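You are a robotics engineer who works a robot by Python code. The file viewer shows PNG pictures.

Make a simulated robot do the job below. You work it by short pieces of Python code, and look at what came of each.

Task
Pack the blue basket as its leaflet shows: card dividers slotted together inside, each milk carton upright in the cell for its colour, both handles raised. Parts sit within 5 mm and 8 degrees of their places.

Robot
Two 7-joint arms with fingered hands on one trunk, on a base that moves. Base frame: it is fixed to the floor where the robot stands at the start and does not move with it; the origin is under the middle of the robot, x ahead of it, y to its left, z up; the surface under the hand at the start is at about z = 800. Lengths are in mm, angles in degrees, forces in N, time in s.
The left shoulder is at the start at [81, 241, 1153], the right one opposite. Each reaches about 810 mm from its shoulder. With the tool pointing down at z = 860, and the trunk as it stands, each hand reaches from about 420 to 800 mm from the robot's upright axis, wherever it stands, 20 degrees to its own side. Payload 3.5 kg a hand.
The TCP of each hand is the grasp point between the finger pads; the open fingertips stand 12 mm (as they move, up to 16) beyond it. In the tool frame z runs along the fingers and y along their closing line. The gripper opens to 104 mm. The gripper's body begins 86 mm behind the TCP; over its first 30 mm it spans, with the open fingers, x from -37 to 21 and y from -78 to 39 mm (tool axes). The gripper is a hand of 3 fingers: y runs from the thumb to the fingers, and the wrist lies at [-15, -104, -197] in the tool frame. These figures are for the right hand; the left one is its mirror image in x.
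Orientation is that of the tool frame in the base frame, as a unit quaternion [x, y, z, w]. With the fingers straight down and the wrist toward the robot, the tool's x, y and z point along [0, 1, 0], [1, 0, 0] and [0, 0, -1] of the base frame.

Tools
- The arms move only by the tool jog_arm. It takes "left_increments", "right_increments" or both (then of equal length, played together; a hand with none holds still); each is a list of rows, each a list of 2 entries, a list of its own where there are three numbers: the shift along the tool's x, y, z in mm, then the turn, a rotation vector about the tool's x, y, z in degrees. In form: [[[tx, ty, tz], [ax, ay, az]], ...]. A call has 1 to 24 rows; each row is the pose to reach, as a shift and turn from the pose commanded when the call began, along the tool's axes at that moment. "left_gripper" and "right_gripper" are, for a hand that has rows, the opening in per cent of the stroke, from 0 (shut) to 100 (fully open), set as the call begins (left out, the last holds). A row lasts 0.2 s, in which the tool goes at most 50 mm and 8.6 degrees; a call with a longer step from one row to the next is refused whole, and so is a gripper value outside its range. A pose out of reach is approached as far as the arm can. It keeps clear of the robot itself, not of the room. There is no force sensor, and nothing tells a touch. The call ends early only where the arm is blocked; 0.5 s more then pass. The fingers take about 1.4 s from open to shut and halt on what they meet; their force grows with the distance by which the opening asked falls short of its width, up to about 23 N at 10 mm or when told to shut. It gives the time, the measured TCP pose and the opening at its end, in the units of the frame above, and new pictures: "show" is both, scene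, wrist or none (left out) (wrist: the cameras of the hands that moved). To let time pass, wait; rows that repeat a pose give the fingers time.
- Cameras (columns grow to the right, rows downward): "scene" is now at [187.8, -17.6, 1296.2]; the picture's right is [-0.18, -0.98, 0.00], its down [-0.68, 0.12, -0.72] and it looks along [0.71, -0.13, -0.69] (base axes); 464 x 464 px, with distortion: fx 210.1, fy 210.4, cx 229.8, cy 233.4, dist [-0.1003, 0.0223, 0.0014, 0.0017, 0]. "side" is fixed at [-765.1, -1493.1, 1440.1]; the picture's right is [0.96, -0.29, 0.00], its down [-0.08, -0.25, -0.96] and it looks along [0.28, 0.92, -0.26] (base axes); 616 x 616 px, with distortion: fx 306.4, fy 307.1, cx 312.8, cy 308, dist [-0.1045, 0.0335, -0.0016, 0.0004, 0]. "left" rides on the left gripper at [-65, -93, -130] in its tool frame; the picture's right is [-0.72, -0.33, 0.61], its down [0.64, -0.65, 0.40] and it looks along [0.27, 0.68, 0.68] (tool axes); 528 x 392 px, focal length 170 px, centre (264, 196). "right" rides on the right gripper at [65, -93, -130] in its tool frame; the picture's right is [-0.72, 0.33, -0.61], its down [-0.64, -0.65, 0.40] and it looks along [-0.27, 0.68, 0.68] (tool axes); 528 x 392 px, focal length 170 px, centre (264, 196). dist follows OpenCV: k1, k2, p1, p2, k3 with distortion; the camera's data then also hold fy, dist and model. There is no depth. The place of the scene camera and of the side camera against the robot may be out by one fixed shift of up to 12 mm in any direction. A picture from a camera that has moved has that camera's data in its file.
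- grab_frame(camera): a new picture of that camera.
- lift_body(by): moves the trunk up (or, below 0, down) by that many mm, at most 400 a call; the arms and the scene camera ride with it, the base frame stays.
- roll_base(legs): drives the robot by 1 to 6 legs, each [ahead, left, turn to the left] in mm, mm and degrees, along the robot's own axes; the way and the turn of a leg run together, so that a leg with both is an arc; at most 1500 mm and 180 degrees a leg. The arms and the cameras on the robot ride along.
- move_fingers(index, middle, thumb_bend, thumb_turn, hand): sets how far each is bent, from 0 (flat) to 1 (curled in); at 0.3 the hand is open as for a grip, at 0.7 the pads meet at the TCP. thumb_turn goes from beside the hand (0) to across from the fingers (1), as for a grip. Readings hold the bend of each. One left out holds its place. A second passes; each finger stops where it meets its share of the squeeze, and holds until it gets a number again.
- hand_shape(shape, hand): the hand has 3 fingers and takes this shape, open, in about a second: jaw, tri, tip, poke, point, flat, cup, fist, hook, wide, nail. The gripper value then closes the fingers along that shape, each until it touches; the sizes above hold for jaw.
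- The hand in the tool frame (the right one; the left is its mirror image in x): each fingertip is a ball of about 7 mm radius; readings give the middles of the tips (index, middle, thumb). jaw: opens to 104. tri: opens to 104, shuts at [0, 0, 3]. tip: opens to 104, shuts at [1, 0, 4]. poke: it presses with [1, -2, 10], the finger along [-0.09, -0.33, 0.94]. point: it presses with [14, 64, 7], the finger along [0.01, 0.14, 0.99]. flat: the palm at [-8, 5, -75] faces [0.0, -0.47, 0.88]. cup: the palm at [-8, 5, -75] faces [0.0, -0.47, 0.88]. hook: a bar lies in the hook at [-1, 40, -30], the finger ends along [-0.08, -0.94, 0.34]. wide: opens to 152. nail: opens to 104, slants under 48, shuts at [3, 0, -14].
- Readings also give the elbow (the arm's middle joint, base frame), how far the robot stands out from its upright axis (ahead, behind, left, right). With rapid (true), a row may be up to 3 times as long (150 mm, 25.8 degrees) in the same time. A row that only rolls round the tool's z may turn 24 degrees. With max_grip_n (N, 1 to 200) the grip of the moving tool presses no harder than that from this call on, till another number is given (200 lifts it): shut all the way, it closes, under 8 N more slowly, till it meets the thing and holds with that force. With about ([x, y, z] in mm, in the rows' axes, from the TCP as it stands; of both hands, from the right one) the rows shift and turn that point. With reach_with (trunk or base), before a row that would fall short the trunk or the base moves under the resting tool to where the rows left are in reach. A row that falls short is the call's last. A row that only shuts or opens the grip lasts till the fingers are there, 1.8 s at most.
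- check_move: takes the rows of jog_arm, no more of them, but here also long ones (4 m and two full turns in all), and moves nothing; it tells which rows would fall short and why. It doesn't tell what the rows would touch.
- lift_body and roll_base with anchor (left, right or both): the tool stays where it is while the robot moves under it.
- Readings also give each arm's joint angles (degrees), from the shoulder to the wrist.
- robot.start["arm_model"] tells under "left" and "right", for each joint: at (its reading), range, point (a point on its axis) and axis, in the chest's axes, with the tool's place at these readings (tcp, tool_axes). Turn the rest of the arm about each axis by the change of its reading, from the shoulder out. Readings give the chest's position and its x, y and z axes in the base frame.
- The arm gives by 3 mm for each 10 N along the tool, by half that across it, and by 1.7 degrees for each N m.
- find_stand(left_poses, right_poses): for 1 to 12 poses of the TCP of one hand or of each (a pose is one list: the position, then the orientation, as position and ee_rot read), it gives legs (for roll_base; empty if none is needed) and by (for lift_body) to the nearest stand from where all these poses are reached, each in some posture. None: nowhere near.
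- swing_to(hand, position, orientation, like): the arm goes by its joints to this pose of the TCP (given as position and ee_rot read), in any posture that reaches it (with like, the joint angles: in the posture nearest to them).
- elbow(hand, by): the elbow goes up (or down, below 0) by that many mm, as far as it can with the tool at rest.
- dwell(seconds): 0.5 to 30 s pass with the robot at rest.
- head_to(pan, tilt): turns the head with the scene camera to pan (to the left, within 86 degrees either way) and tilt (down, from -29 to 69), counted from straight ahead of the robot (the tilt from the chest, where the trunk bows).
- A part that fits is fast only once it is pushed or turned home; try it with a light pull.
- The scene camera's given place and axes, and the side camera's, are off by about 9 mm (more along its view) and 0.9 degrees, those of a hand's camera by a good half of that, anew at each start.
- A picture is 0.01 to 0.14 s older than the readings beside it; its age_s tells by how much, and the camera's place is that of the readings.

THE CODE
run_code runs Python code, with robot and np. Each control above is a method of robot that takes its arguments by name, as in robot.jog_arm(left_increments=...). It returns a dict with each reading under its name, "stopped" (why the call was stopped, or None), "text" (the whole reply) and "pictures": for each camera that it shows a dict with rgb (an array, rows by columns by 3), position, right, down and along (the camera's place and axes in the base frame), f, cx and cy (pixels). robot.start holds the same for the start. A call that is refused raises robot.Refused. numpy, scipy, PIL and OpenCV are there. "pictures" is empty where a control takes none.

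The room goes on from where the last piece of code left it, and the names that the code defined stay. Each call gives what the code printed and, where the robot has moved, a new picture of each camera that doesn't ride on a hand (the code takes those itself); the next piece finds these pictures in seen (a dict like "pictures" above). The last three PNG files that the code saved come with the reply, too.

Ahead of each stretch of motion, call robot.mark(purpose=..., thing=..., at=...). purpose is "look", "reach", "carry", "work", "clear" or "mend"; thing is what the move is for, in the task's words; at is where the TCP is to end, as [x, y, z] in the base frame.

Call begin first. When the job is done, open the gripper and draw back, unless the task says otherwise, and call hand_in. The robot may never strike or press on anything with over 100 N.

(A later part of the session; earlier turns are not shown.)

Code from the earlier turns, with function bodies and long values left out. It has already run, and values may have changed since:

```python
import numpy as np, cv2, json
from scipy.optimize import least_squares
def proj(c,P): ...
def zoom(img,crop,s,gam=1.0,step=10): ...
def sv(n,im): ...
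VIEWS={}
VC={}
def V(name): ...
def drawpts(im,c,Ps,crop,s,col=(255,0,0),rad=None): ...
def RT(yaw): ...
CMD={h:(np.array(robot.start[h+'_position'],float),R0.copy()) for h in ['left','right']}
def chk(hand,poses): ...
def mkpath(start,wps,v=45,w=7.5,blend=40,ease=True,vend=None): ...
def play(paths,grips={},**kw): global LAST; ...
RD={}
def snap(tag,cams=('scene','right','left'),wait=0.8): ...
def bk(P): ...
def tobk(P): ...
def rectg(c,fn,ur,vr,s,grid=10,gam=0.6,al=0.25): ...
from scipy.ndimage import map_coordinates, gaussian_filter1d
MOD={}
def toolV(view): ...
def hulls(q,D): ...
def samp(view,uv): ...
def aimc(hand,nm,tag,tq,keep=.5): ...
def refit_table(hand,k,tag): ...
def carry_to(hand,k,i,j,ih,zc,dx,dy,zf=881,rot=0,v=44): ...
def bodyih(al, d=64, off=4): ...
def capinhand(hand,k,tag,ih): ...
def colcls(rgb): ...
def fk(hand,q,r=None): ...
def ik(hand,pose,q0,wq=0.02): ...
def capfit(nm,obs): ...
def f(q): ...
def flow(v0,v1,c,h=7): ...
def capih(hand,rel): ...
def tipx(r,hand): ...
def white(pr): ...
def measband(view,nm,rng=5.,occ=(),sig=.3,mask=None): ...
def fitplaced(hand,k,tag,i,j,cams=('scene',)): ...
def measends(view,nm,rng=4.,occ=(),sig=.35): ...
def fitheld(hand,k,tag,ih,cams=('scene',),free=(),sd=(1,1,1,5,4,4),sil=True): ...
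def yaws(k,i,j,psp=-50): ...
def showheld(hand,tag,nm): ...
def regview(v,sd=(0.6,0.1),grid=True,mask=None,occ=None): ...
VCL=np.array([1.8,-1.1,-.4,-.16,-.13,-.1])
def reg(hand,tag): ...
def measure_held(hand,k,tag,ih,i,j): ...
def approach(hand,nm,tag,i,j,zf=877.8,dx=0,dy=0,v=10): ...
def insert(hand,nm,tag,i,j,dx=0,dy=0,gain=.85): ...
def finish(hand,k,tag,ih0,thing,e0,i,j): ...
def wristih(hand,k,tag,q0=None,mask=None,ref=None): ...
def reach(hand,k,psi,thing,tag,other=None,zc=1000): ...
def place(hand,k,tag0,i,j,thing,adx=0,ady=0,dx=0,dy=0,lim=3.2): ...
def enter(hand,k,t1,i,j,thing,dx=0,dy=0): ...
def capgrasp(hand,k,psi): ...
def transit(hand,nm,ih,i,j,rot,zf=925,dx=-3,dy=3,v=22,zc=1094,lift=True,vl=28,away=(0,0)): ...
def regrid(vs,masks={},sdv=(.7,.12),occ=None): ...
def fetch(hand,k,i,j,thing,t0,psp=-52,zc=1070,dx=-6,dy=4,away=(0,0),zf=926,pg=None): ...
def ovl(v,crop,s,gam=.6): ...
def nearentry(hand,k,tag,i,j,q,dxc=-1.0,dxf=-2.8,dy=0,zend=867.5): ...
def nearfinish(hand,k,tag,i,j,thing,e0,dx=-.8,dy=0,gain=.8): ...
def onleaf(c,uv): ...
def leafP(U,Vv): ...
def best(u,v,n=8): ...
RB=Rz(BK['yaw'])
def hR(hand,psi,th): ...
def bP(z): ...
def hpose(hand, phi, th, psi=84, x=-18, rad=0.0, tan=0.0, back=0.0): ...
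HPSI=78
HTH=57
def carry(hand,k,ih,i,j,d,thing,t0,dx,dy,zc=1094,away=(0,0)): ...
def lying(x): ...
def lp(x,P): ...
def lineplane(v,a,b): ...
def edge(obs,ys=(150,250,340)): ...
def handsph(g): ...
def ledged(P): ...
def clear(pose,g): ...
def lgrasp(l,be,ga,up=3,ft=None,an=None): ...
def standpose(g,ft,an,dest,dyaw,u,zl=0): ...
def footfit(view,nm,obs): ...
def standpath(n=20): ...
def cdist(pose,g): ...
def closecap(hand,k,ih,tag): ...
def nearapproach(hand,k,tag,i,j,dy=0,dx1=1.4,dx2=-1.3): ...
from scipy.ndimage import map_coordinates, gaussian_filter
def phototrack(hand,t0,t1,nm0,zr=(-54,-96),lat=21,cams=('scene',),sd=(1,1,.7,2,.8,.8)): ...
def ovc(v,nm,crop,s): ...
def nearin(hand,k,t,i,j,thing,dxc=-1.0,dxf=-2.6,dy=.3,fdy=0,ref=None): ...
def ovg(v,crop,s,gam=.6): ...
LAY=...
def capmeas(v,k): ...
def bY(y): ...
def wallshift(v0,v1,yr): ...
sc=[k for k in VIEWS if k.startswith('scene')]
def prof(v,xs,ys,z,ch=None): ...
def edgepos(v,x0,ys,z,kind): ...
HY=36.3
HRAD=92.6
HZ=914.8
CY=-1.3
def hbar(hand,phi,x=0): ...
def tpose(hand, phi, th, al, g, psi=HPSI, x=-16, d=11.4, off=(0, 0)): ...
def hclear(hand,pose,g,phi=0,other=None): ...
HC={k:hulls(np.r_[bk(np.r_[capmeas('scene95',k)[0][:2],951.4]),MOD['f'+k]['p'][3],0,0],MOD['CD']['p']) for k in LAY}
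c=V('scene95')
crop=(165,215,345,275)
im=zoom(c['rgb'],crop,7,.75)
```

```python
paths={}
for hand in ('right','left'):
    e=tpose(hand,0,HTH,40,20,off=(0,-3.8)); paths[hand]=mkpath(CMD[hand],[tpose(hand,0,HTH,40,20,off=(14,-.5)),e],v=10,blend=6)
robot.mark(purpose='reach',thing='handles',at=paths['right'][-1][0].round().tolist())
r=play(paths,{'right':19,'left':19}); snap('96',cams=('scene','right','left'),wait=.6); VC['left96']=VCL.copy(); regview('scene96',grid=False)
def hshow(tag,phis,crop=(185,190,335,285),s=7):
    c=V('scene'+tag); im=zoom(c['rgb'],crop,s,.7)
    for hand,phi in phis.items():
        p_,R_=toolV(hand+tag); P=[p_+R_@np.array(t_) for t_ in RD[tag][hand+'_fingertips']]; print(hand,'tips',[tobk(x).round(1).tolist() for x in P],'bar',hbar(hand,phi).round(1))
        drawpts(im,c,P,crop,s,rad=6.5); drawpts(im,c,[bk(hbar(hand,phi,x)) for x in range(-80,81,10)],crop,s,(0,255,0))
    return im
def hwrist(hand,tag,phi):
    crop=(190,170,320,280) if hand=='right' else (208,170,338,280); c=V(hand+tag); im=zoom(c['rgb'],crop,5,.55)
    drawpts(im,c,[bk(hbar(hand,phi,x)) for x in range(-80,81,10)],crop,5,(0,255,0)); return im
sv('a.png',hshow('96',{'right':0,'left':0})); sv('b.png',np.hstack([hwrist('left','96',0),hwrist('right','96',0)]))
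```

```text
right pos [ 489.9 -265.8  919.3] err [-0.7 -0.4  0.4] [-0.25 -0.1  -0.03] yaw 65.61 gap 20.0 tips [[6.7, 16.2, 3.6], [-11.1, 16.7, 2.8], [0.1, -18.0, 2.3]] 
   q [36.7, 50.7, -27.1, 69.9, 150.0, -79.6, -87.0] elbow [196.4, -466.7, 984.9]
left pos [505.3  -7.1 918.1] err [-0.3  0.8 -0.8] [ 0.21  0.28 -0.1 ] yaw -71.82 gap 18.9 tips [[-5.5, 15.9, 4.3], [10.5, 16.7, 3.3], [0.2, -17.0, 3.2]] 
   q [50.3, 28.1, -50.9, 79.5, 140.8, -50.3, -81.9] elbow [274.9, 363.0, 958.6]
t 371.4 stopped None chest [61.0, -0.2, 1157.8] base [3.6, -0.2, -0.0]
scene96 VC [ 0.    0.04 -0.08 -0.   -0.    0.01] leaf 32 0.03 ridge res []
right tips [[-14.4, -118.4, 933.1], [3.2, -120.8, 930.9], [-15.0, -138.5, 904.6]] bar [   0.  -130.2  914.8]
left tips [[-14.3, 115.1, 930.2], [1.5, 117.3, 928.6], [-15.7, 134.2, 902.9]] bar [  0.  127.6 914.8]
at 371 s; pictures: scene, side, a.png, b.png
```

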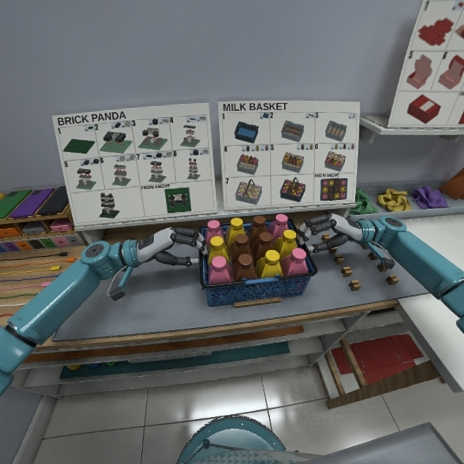

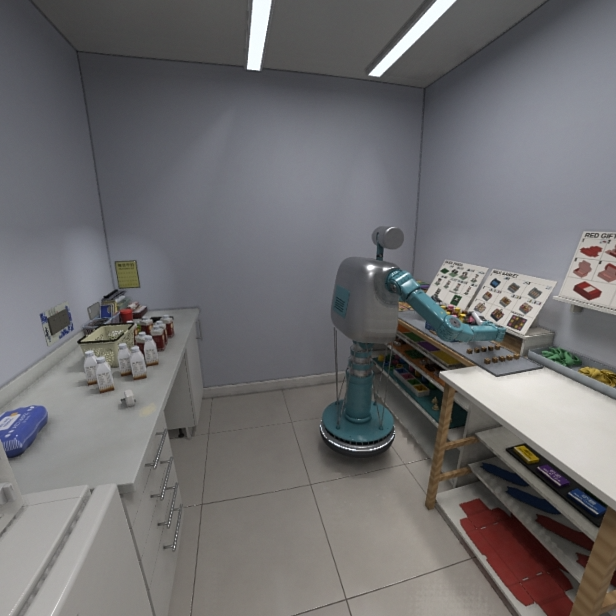

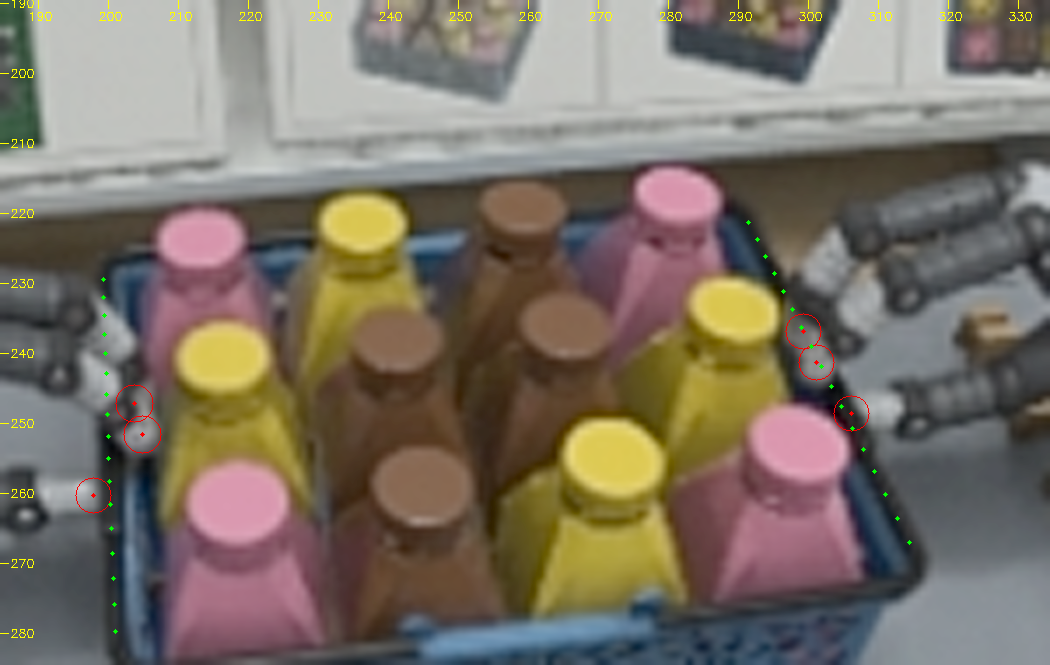

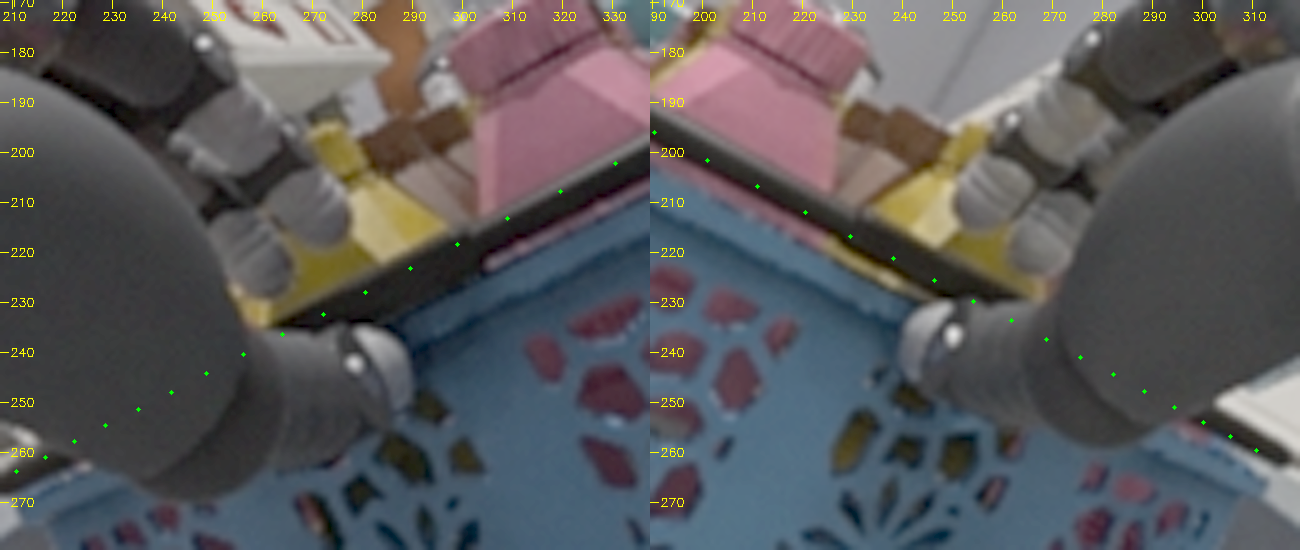

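```python
def thR(phi): return HTH*(1-phi/108.)
def thL(phi): return HTH-(HTH-48)*min(phi/60,1)
def alf(phi): return float(np.interp(phi,[0,4,14,26,70,105],[35,33,8,-5,-8,-18]))
phs=[1,4,8,13,19,25,31,36,39]
paths={'right':[tpose('right',f,thR(f),alf(f),18) for f in phs],'left':[tpose('left',f,thL(f),alf(f)+(3 if f<10 else 0),18) for f in phs]}
for hand in paths: print(hand,[hclear(hand,x,18,f).tolist() for x,f in zip(paths[hand],phs)])
robot.mark(purpose='work',thing='handles',at=tpose('right',106,1,-18,18)[0].round().tolist())
r=play(paths,{'right':17,'left':17}); snap('97',cams=('scene','right','left'),wait=.6); VC['left97']=VCL.copy(); regview('scene97',grid=False)
sv('a.png',hshow('97',{'right':39,'left':39},crop=(185,180,335,290))); sv('b.png',np.hstack([hwrist('left','97',39),hwrist('right','97',39)]))
```

```text
right [[-1.5, 7.3, 1.1, 4.7], [-1.5, 7.3, 1.9, 6.3], [-1.5, 7.4, 4.4, 5.2], [-1.4, 8.1, 10.0, 2.0], [-1.4, 8.6, 18.8, -2.1], [-1.3, 9.1, 27.7, 5.5], [-1.4, 8.9, 36.5, 12.5], [-1.4, 8.6, 43.8, 9.0], [-1.4, 8.5, 48.2, 6.6]]
left [[-1.5, 7.3, 1.6, 6.3], [-1.5, 7.4, 2.5, 7.8], [-1.5, 7.3, 5.0, 7.7], [-1.4, 7.7, 10.1, 4.6], [-1.4, 7.9, 18.9, 1.3], [-1.4, 8.0, 27.6, 8.9], [-1.4, 7.7, 36.5, 13.5], [-1.5, 7.5, 43.6, 10.0], [-1.5, 7.4, 47.8, 7.6]]
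right pos [ 492.9 -238.7  975.7] err [ 1.   0.4 -0.3] [-0.12 -0.3  -0.02] yaw 72.10 gap 17.3 tips [[6.7, 16.2, 3.6], [-11.3, 15.8, 3.6], [0.2, -17.7, 2.4]] 
   q [44.4, 57.1, -26.1, 91.3, 129.2, -69.6, -61.9] elbow [202.0, -489.9, 1027.1]
left pos [503.4 -29.8 978.3] err [-0.6  0.8 -0.3] [ 0.21  0.05 -0.07] yaw -74.68 gap 16.9 tips [[-5.5, 15.9, 4.3], [10.5, 16.7, 3.3], [0.0, -18.1, 3.1]] 
   q [60.7, 30.9, -57.3, 89.5, 133.3, -41.1, -65.1] elbow [300.2, 375.4, 994.5]
t 373.7 stopped None chest [60.9, 0.1, 1158.3] base [3.6, -0.2, -0.0]
scene97 VC [ 0.03  0.05 -0.11 -0.    0.01  0.01] leaf 30 0.03 ridge res []
right tips [[-16.3, -86.8, 984.1], [1.2, -90.1, 981.7], [-17.0, -115.3, 964.7]] bar [   0.  -109.6  973.1]
left tips [[-14.4, 91.8, 988.5], [1.4, 94.2, 987.1], [-16.2, 114.4, 962.5]] bar [  0.  107.  973.1]
at 374 s; pictures: scene, side, a.png, b.png
```

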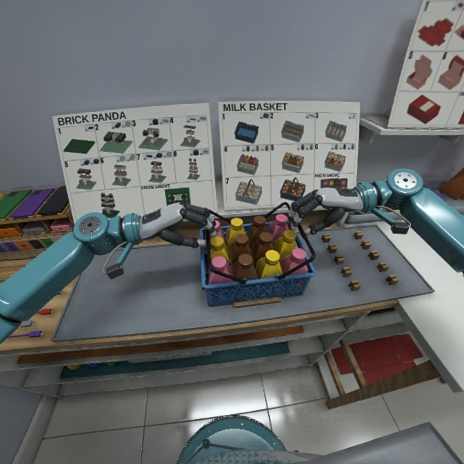

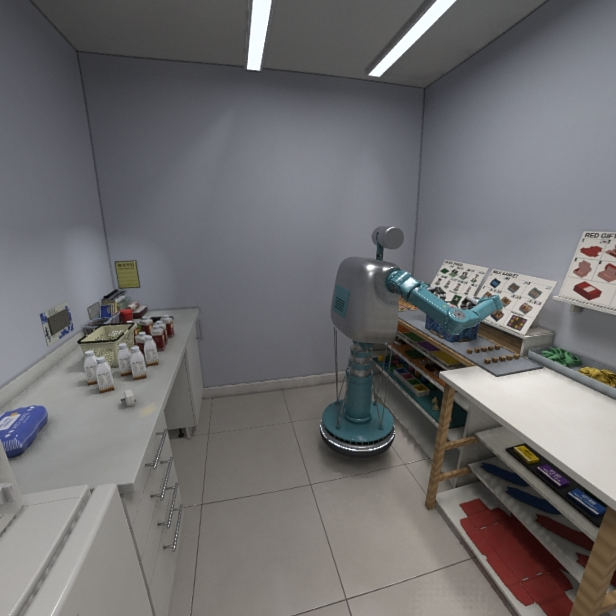

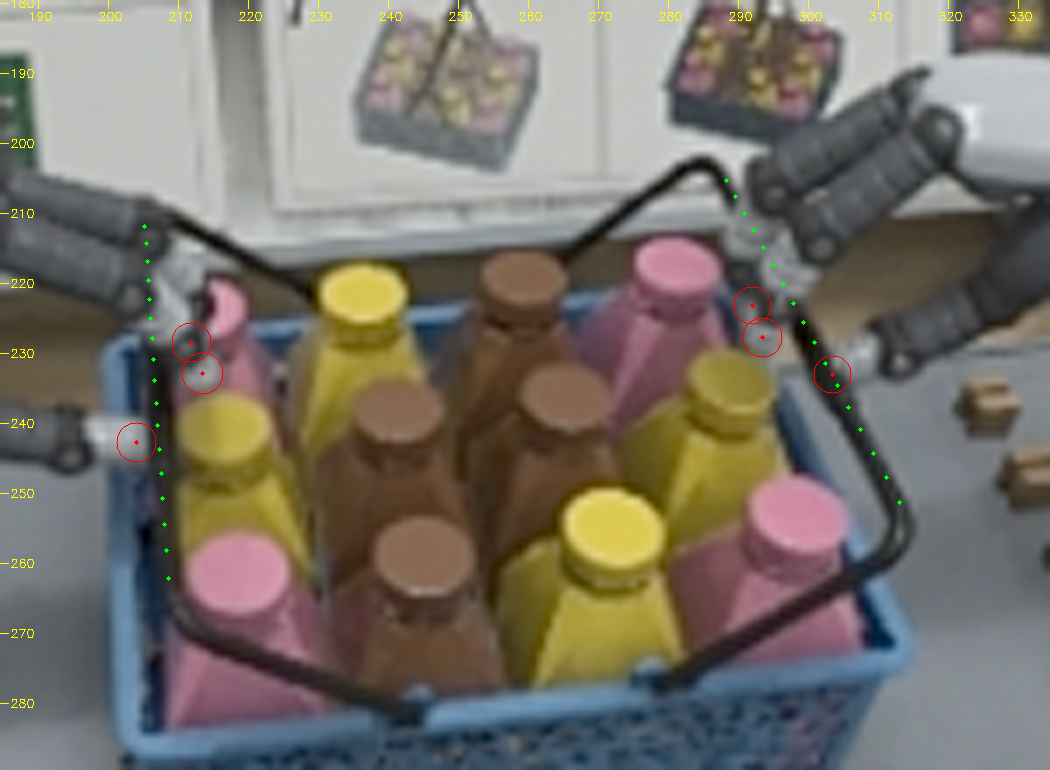

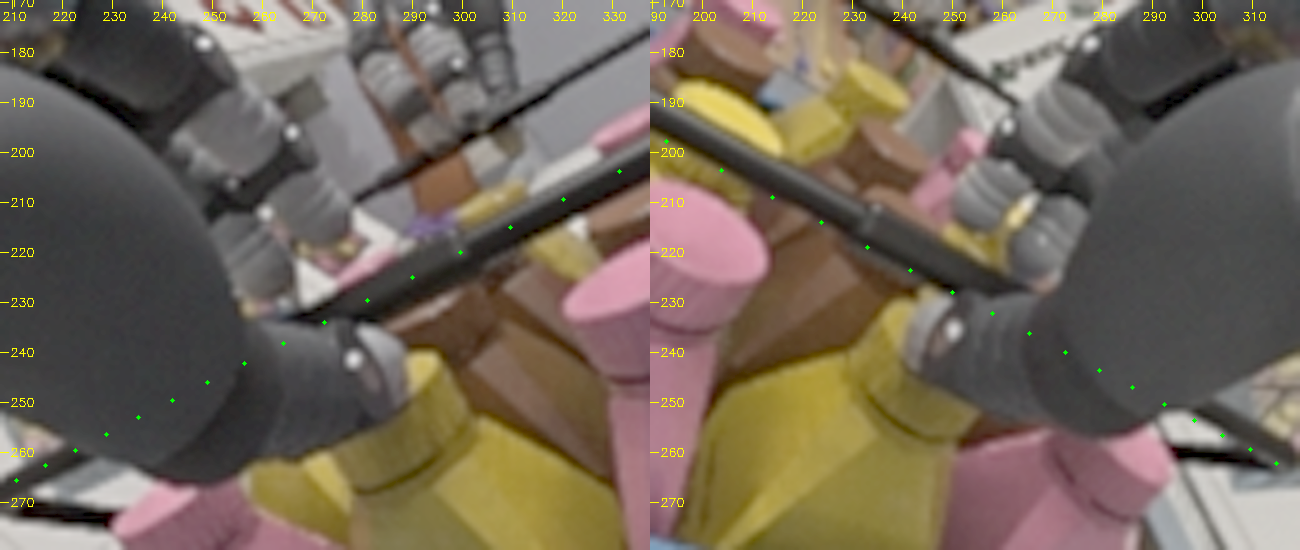

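```python
phs=[42,48,55,62,69,76,83,90,96,101,104,106]
pr_=[tpose('right',f,max(thR(f),0),alf(f),18) for f in phs]
cl=[hclear('right',x,18,f).tolist() for x,f in zip(pr_,phs)]; print(cl); txt=chk('right',pr_); print(txt)
SL=handsph(18); XL=SL[:,:3]@CMD['left'][1].T+CMD['left'][0]; SR=SL*[-1,1,1,1]; XR=SR[:,:3]@pr_[-1][1].T+pr_[-1][0]
hh=(np.linalg.norm(XL[:,None]-XR[None],axis=2)-SL[:,3][:,None]-SR[:,3][None]).min(); print('hand to hand',hh)
if txt.startswith('every row') and min(c_[3] for c_ in cl)>3 and hh>12:
    robot.mark(purpose='work',thing='right handle',at=pr_[-1][0].round().tolist())
    r=play({'right':pr_}); snap('98',cams=('scene','right','left'),wait=.8); VC['left98']=VCL.copy(); regview('scene98',grid=False)
    sv('a.png',hshow('98',{'right':106,'left':39},crop=(185,170,335,290))); sv('b.png',hwrist('right','98',106))
```

```text
[[-1.4, 8.4, 52.5, 9.9], [-1.4, 8.1, 61.0, 17.3], [-1.4, 7.9, 70.7, 25.2], [-1.4, 7.7, 80.1, 32.1], [-1.5, 7.5, 89.2, 37.8], [-1.5, 7.5, 97.8, 42.0], [-1.5, 7.4, 105.9, 44.9], [-1.5, 7.4, 113.7, 46.5], [-1.5, 7.3, 119.9, 46.8], [-1.5, 7.3, 124.8, 46.2], [-1.5, 7.3, 127.7, 45.6], [-1.5, 7.3, 129.5, 45.0]]
every row is in reach
right fingertips at the last pose, as now bent (base frame): [[495.0, -124.0, 1003.0], [512.0, -129.0, 1003.0], [492.0, -158.0, 1004.0]]
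hand to hand 50.0728111902242
right pos [ 497.8 -142.2 1009.2] err [ 0.2 -0.2  2.5] [ 0.21  0.01 -0.08] yaw 74.60 gap 17.3 tips [[6.7, 16.2, 3.6], [-11.3, 15.8, 3.6], [0.2, -17.7, 2.4]] 
   q [78.4, 43.3, -50.8, 102.9, 93.4, -80.8, -20.5] elbow [307.8, -430.5, 1086.9]
t 376.4 stopped None chest [61.4, -0.7, 1155.8] base [3.6, -0.2, -0.0]
scene98 VC [ 0.03  0.03 -0.06 -0.    0.    0.01] leaf 20 0.03 ridge res []
right tips [[-15.3, 11.3, 1005.2], [2.2, 7.2, 1005.1], [-16.0, -23.2, 1005.6]] bar [   0.   -12.1 1003.8]
left tips [[-14.2, 92.1, 988.4], [1.6, 94.5, 987.0], [-15.5, 115.2, 962.5]] bar [  0.  107.  973.1]
at 376 s; pictures: scene, side, a.png, b.png
```

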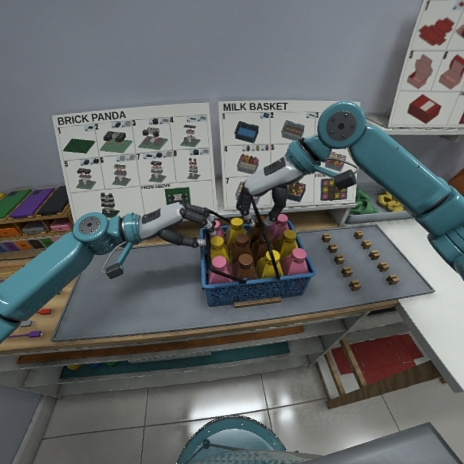

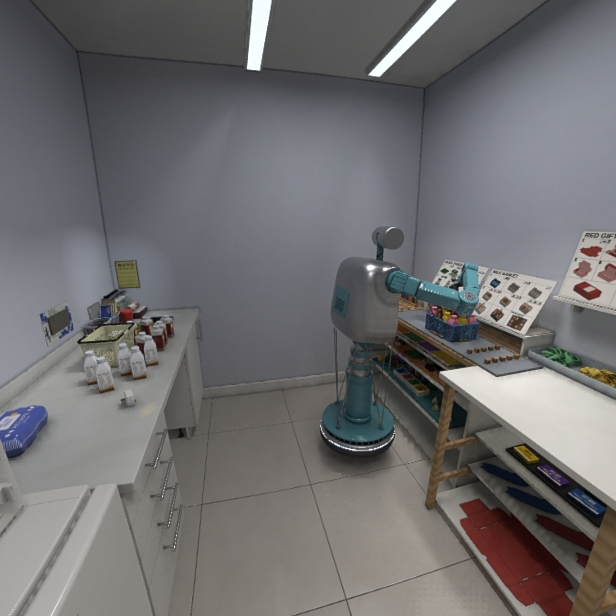

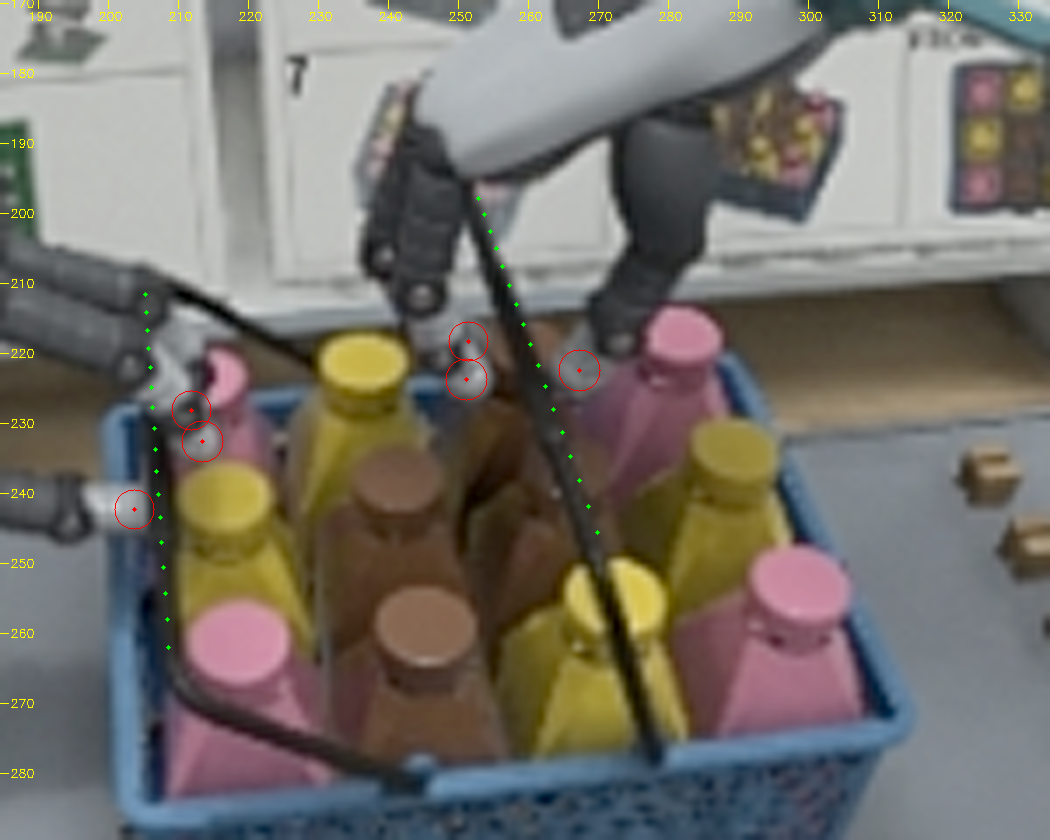

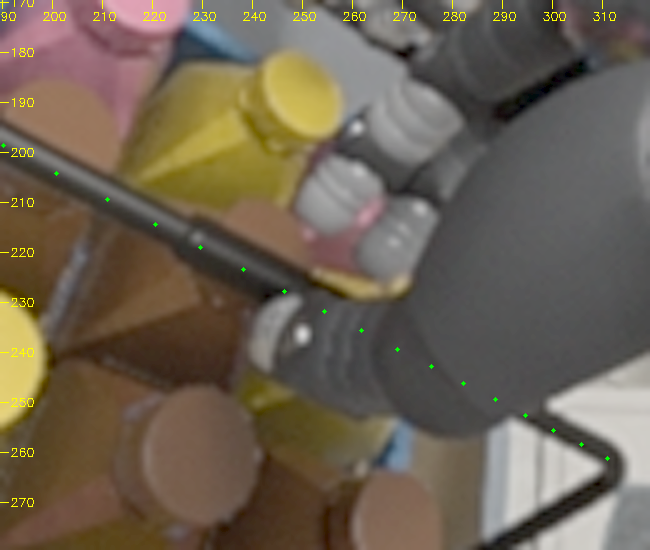

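```python
def barobs(v,y,z,xs,rng=5):
    c=V(v); A=np.array([bk([x,y,z]) for x in xs]); a=proj(c,A); t=proj(c,A+RB[:,0])-a; t/=np.linalg.norm(t,axis=1)[:,None]; n=np.stack([-t[:,1],t[:,0]],1)
    dist=np.linalg.norm(A-np.array(c['position']),axis=1); out=[]
    for i,x in enumerate(xs):
        w=(4.5 if abs(x)<38 else 3.1)*c['f']/((A[i]-c['position'])@np.array(c['along'])); ds=np.arange(-rng-w-3,rng+w+3,.125)
        pr=samp(v,a[i]+ds[:,None,None]*n[i]+np.array([-1,0,1.])[None,:,None]*t[i]).mean(1); L=pr.max(1); g=gaussian_filter1d(L,4,order=1); k=int(w*8)
        sc=np.minimum(g[2*k:],-g[:-2*k]); j=sc.argmax()
        if sc[j]>.5 and abs(ds[j+k])<rng-.3:
            lo=max(j-10,0); j1=lo+(-g[lo:j+11]).argmax(); j2=j+2*k-10+g[j+2*k-10:j+2*k+11].argmax(); out.append((x,a[i]+n[i]*(ds[j1]+ds[j2])/2,n[i]))
    return out
def barfit(obs,y,z,sdz=3):
    O={v:barobs(v,y,z,xs) for v,xs in obs.items()}
    def f(p): return np.r_[[((proj(V(v),bk([x,p[0],p[1]]))-q)@n)/.3 for v in O for x,q,n in O[v]],(p[1]-z)/sdz]
    s=least_squares(f,[y,z],loss='soft_l1'); print({v:len(o) for v,o in O.items()},s.x.round(1),'res',(s.fun*.3).round(1)); return s.x
regview('right98',sd=(.7,.12),grid=False); regview('left98',sd=(1.5,.25),grid=False)
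b=barfit({'scene98':[-80,-70,-60,-30,-20,50,60,70],'right98':[-80,-70,-60,-50,-34,70,80],'left98':[-80,-70,-60,-50]},-11,1003.5)
print('angle',np.degrees(np.arctan2(b[1]-HZ,-(b[0]-CY)-HY)),'radius',np.hypot(b[1]-HZ,-(b[0]-CY)-HY))
sv('a.png',zoom(VIEWS['left98']['rgb'],(240,130,400,260),6,.6))
```

```text
right98 VC [ 0.28  0.07  0.24 -0.07  0.    0.02] leaf 2 0.1 ridge res []
left98 VC [-0. -0. -0.  0.  0.  0.] leaf 0 None ridge res []
{'scene98': 7, 'right98': 7, 'left98': 4} [  -9.7 1000.9] res [-0.1 -0.5 -0.3  0.   0.2  0.  -0.1  0.   0.1  0.1  0.  -0.2  0.1  0.1  0.2  0.1  0.1 -0.1 -0.3]
angle 107.9624728480021 radius 90.55836374504139
at 376 s; pictures: a.png
```

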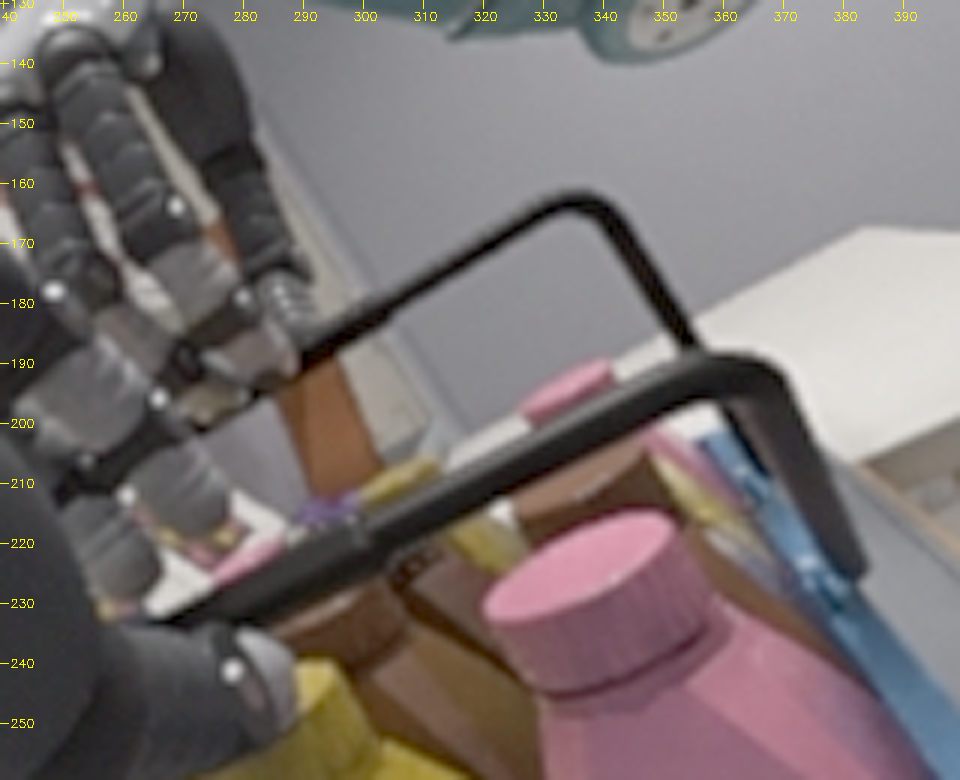

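```python
p,R=CMD['right']; d=RB@np.array([0,5.6,-3.2])
robot.mark(purpose='work',thing='right handle',at=(p+d).round().tolist())
r=play({'right':[(p+d*u,R) for u in (.4,.8,1)]}); snap('99',cams=('scene','right','left'),wait=.8); regview('scene99',grid=False); regview('right99',sd=(.7,.12),grid=False); VC['left99']=np.zeros(6)
b=barfit({'scene99':[-80,-70,-60,-30,-20,50,60,70],'right99':[-80,-70,-60,-50,-34,70,80],'left99':[-80,-70,-60,-50]},-7.5,1000.5)
sv('a.png',hshow('99',{'right':110,'left':39},crop=(185,170,335,290))); sv('b.png',hwrist('right','99',110))
```

```text
right pos [ 498.  -136.4 1005.2] err [ 0.1 -0.   1.7] [ 0.34  0.11 -0.19] yaw 74.48 gap 17.3 tips [[6.7, 16.2, 3.6], [-11.3, 15.8, 3.6], [0.2, -17.7, 2.4]] 
   q [78.2, 42.6, -51.2, 103.1, 92.7, -80.3, -19.9] elbow [308.4, -428.5, 1080.8]
t 377.2 stopped None chest [61.3, -0.8, 1155.8] base [3.6, -0.2, -0.0]
scene99 VC [ 0.03  0.02 -0.06 -0.    0.    0.01] leaf 20 0.03 ridge res []
right99 VC [-0.13  0.34  0.14 -0.08  0.02  0.07] leaf 3 0.16 ridge res []
{'scene99': 8, 'right99': 6, 'left99': 4} [ -3.5 999. ] res [-0.6  0.5 -0.5  0.2 -0.9 -0.6 -0.4 -0.2  0.2  0.1  0.   0.1  0.1 -0.   0.3  0.2  0.2  0.1 -0.2]
right tips [[-15.0, 17.6, 1002.3], [2.5, 13.5, 1002.2], [-15.7, -16.9, 1002.7]] bar [   0.    -5.9 1001.8]
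left tips [[-12.7, 92.2, 988.6], [3.1, 94.6, 987.3], [-13.9, 115.3, 962.8]] bar [  0.  107.  973.1]
at 377 s; pictures: scene, side, a.png, b.png
```

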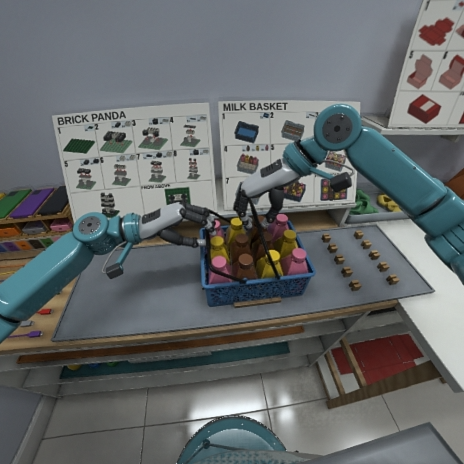

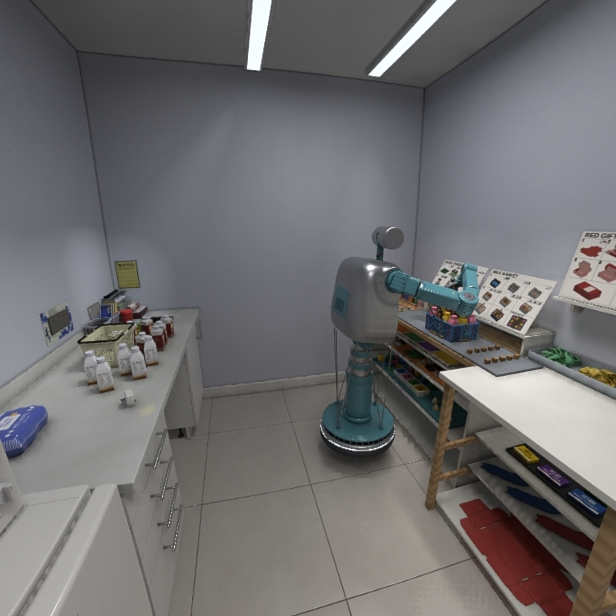

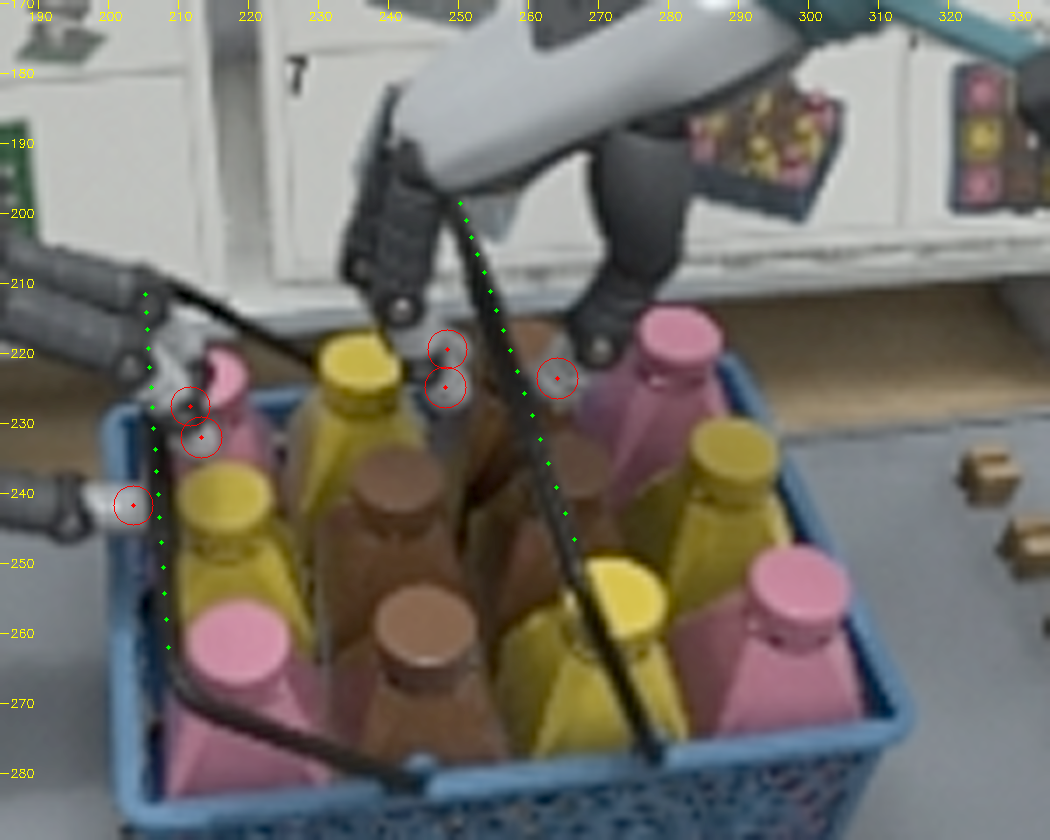

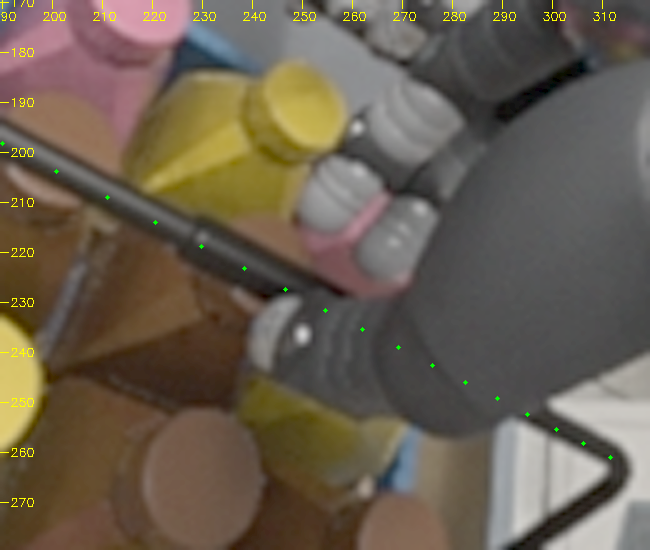

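```python
VC['left99']=VCL.copy()
bl=barfit({'scene99':[-80,-70,-60,-50,-30],'left99':[-80,-70,-60,-50,-32]},106,973.5); print('left radius',np.hypot(bl[1]-HZ,bl[0]-CY-HY),'angle',np.degrees(np.arctan2(bl[1]-HZ,bl[0]-CY-HY)))
HRAD=91.3
p,R=CMD['right']; restR=(np.array([440,-380,1050.]),RT(45))
paR=mkpath((p,R),[(p+[0,0,42],R),restR],v=40,w=7,blend=14)
def alL(phi): return float(np.interp(phi,[39,70,105],[-8,-5,0]))
phs=[40.5,45,51,58,65,72,79,86,92,97,101,103]
paL=[CMD['left']]*2+[tpose('left',f,thL(f),alL(f),18,d=12.4) for f in phs]
print([hclear('left',x,18,f,other=111.5).tolist() for x,f in zip(paL[2:],phs)])
def h2h(a,b,ga,gb):
    SR=handsph(ga)*[-1,1,1,1]; SL=handsph(gb); XR=SR[:,:3]@a[1].T+a[0]; XL=SL[:,:3]@b[1].T+b[0]
    return round((np.linalg.norm(XL[:,None]-XR[None],axis=2)-SL[:,3][:,None]-SR[:,3][None]).min())
print(len(paR),[h2h(paR[min(i,len(paR)-1)],paL[i],min(18+15*(i+2),70),18) for i in range(len(paL))])
print([hclear('right',paR[i],min(18+15*(i+1),70),111.5)[:2].tolist() for i in range(len(paR))])
print(chk('right',paR),chk('left',paL))
```

```text
{'scene99': 5, 'left99': 5} [108.2 972. ] res [ 0.1  0.6  0.3 -1.2 -1.3  0.2  0.2 -1.   0.2 -0.8 -0.1]
left radius 92.93289352706344 angle 37.992229101574154
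[[-0.5, 6.5, 48.0, 6.2, 82.5], [-0.5, 6.3, 54.0, 12.1, 77.8], [-0.5, 6.3, 61.6, 19.4, 71.3], [-0.4, 6.6, 69.9, 27.1, 63.4], [-0.4, 7.1, 77.2, 33.8, 55.8], [-0.3, 8.1, 84.1, 39.4, 48.3], [-0.2, 9.3, 90.9, 43.8, 41.0], [-0.1, 10.7, 97.4, 47.0, 34.0], [-0.0, 12.1, 102.6, 48.6, 28.2], [0.1, 13.3, 106.8, 49.2, 23.6], [0.2, 14.2, 110.1, 49.2, 20.4], [0.2, 14.7, 111.6, 49.0, 19.0]]
10 [40, 49, 75, 101, 127, 152, 178, 203, 217, 218, 208, 200, 194, 191]
[[13.0, 16.6], [38.3, 36.7], [70.2, 31.9], [104.1, 39.8], [136.3, 65.1], [168.9, 96.0], [201.7, 127.8], [234.5, 161.5], [256.3, 184.7], [267.2, 196.4]]
every row is in reach
right fingertips at the last pose, as now bent (base frame): [[447.0, -364.0, 1046.0], [459.0, -376.0, 1046.0], [427.0, -391.0, 1047.0]] every row is in reach
left fingertips at the last pose, as now bent (base frame): [[496.0, -132.0, 1030.0], [513.0, -131.0, 1027.0], [496.0, -109.0, 1006.0]]
at 377 s; pictures: scene, side
```

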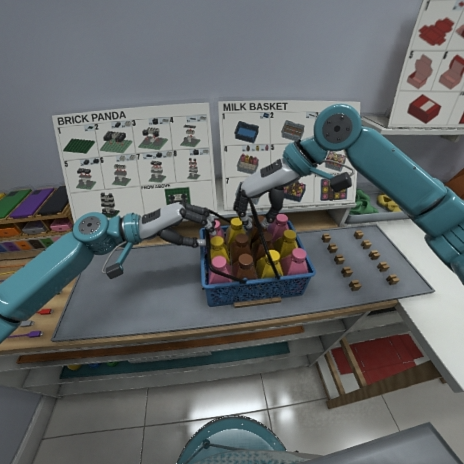

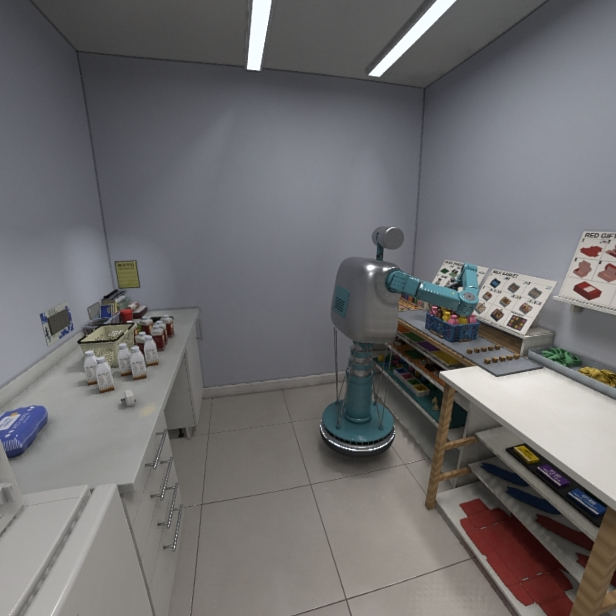

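```python
robot.mark(purpose='work',thing='left handle',at=paL[-1][0].round().tolist())
r=play({'right':paR,'left':paL[1:]},{'right':70}); snap('100',cams=('scene','right','left'),wait=.8); regview('scene100',grid=False); regview('right100',sd=(.7,.12),grid=False); VC['left100']=VCL.copy()
sv('a.png',hshow('100',{'right':111.5,'left':103},crop=(195,170,325,290),s=8)); sv('b.png',zoom(VIEWS['left100']['rgb'],(220,150,400,290),6,.55)); sv('c.png',zoom(VIEWS['right100']['rgb'],(120,60,330,260),5,.6))
```

```text
right pos [ 439.  -378.8 1051.9] err [-1.   1.2  1.9] [ 0.17 -0.19  0.23] yaw 45.23 gap 74.0 tips [[5.9, 43.7, 4.2], [-11.3, 43.0, 4.5], [-0.4, -43.8, 3.5]] 
   q [68.0, 86.3, -38.2, 109.2, 108.7, -74.9, -21.8] elbow [125.4, -541.1, 1153.1]
left pos [ 500.4 -117.1 1019.5] err [ 1.4  0.8 -1.6] [-0.08 -0.29 -0.01] yaw -75.99 gap 16.9 tips [[-5.5, 15.9, 4.3], [10.5, 16.7, 3.3], [0.5, -18.2, 2.6]] 
   q [73.6, 21.5, -67.8, 89.0, 124.5, -30.2, -49.6] elbow [345.3, 327.8, 1034.5]
t 380.3 stopped None chest [61.3, -0.8, 1155.7] base [3.6, -0.2, -0.0]
scene100 VC [ 0.02  0.04 -0.08 -0.    0.    0.01] leaf 28 0.03 ridge res []
right100 VC [ 0.   -0.12  0.52 -0.04  0.    0.02] leaf 15 0.15 ridge res []
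right tips [[-30.8, -210.3, 1047.9], [-18.4, -222.2, 1047.6], [-84.1, -280.0, 1048.2]] bar [  0.   -4.1 999.7]
left tips [[-14.5, 3.1, 1029.2], [1.3, 5.5, 1028.0], [-15.7, 27.4, 1004.6]] bar [   0.    14.5 1003.8]
at 380 s; pictures: scene, side, a.png, b.png, c.png
```

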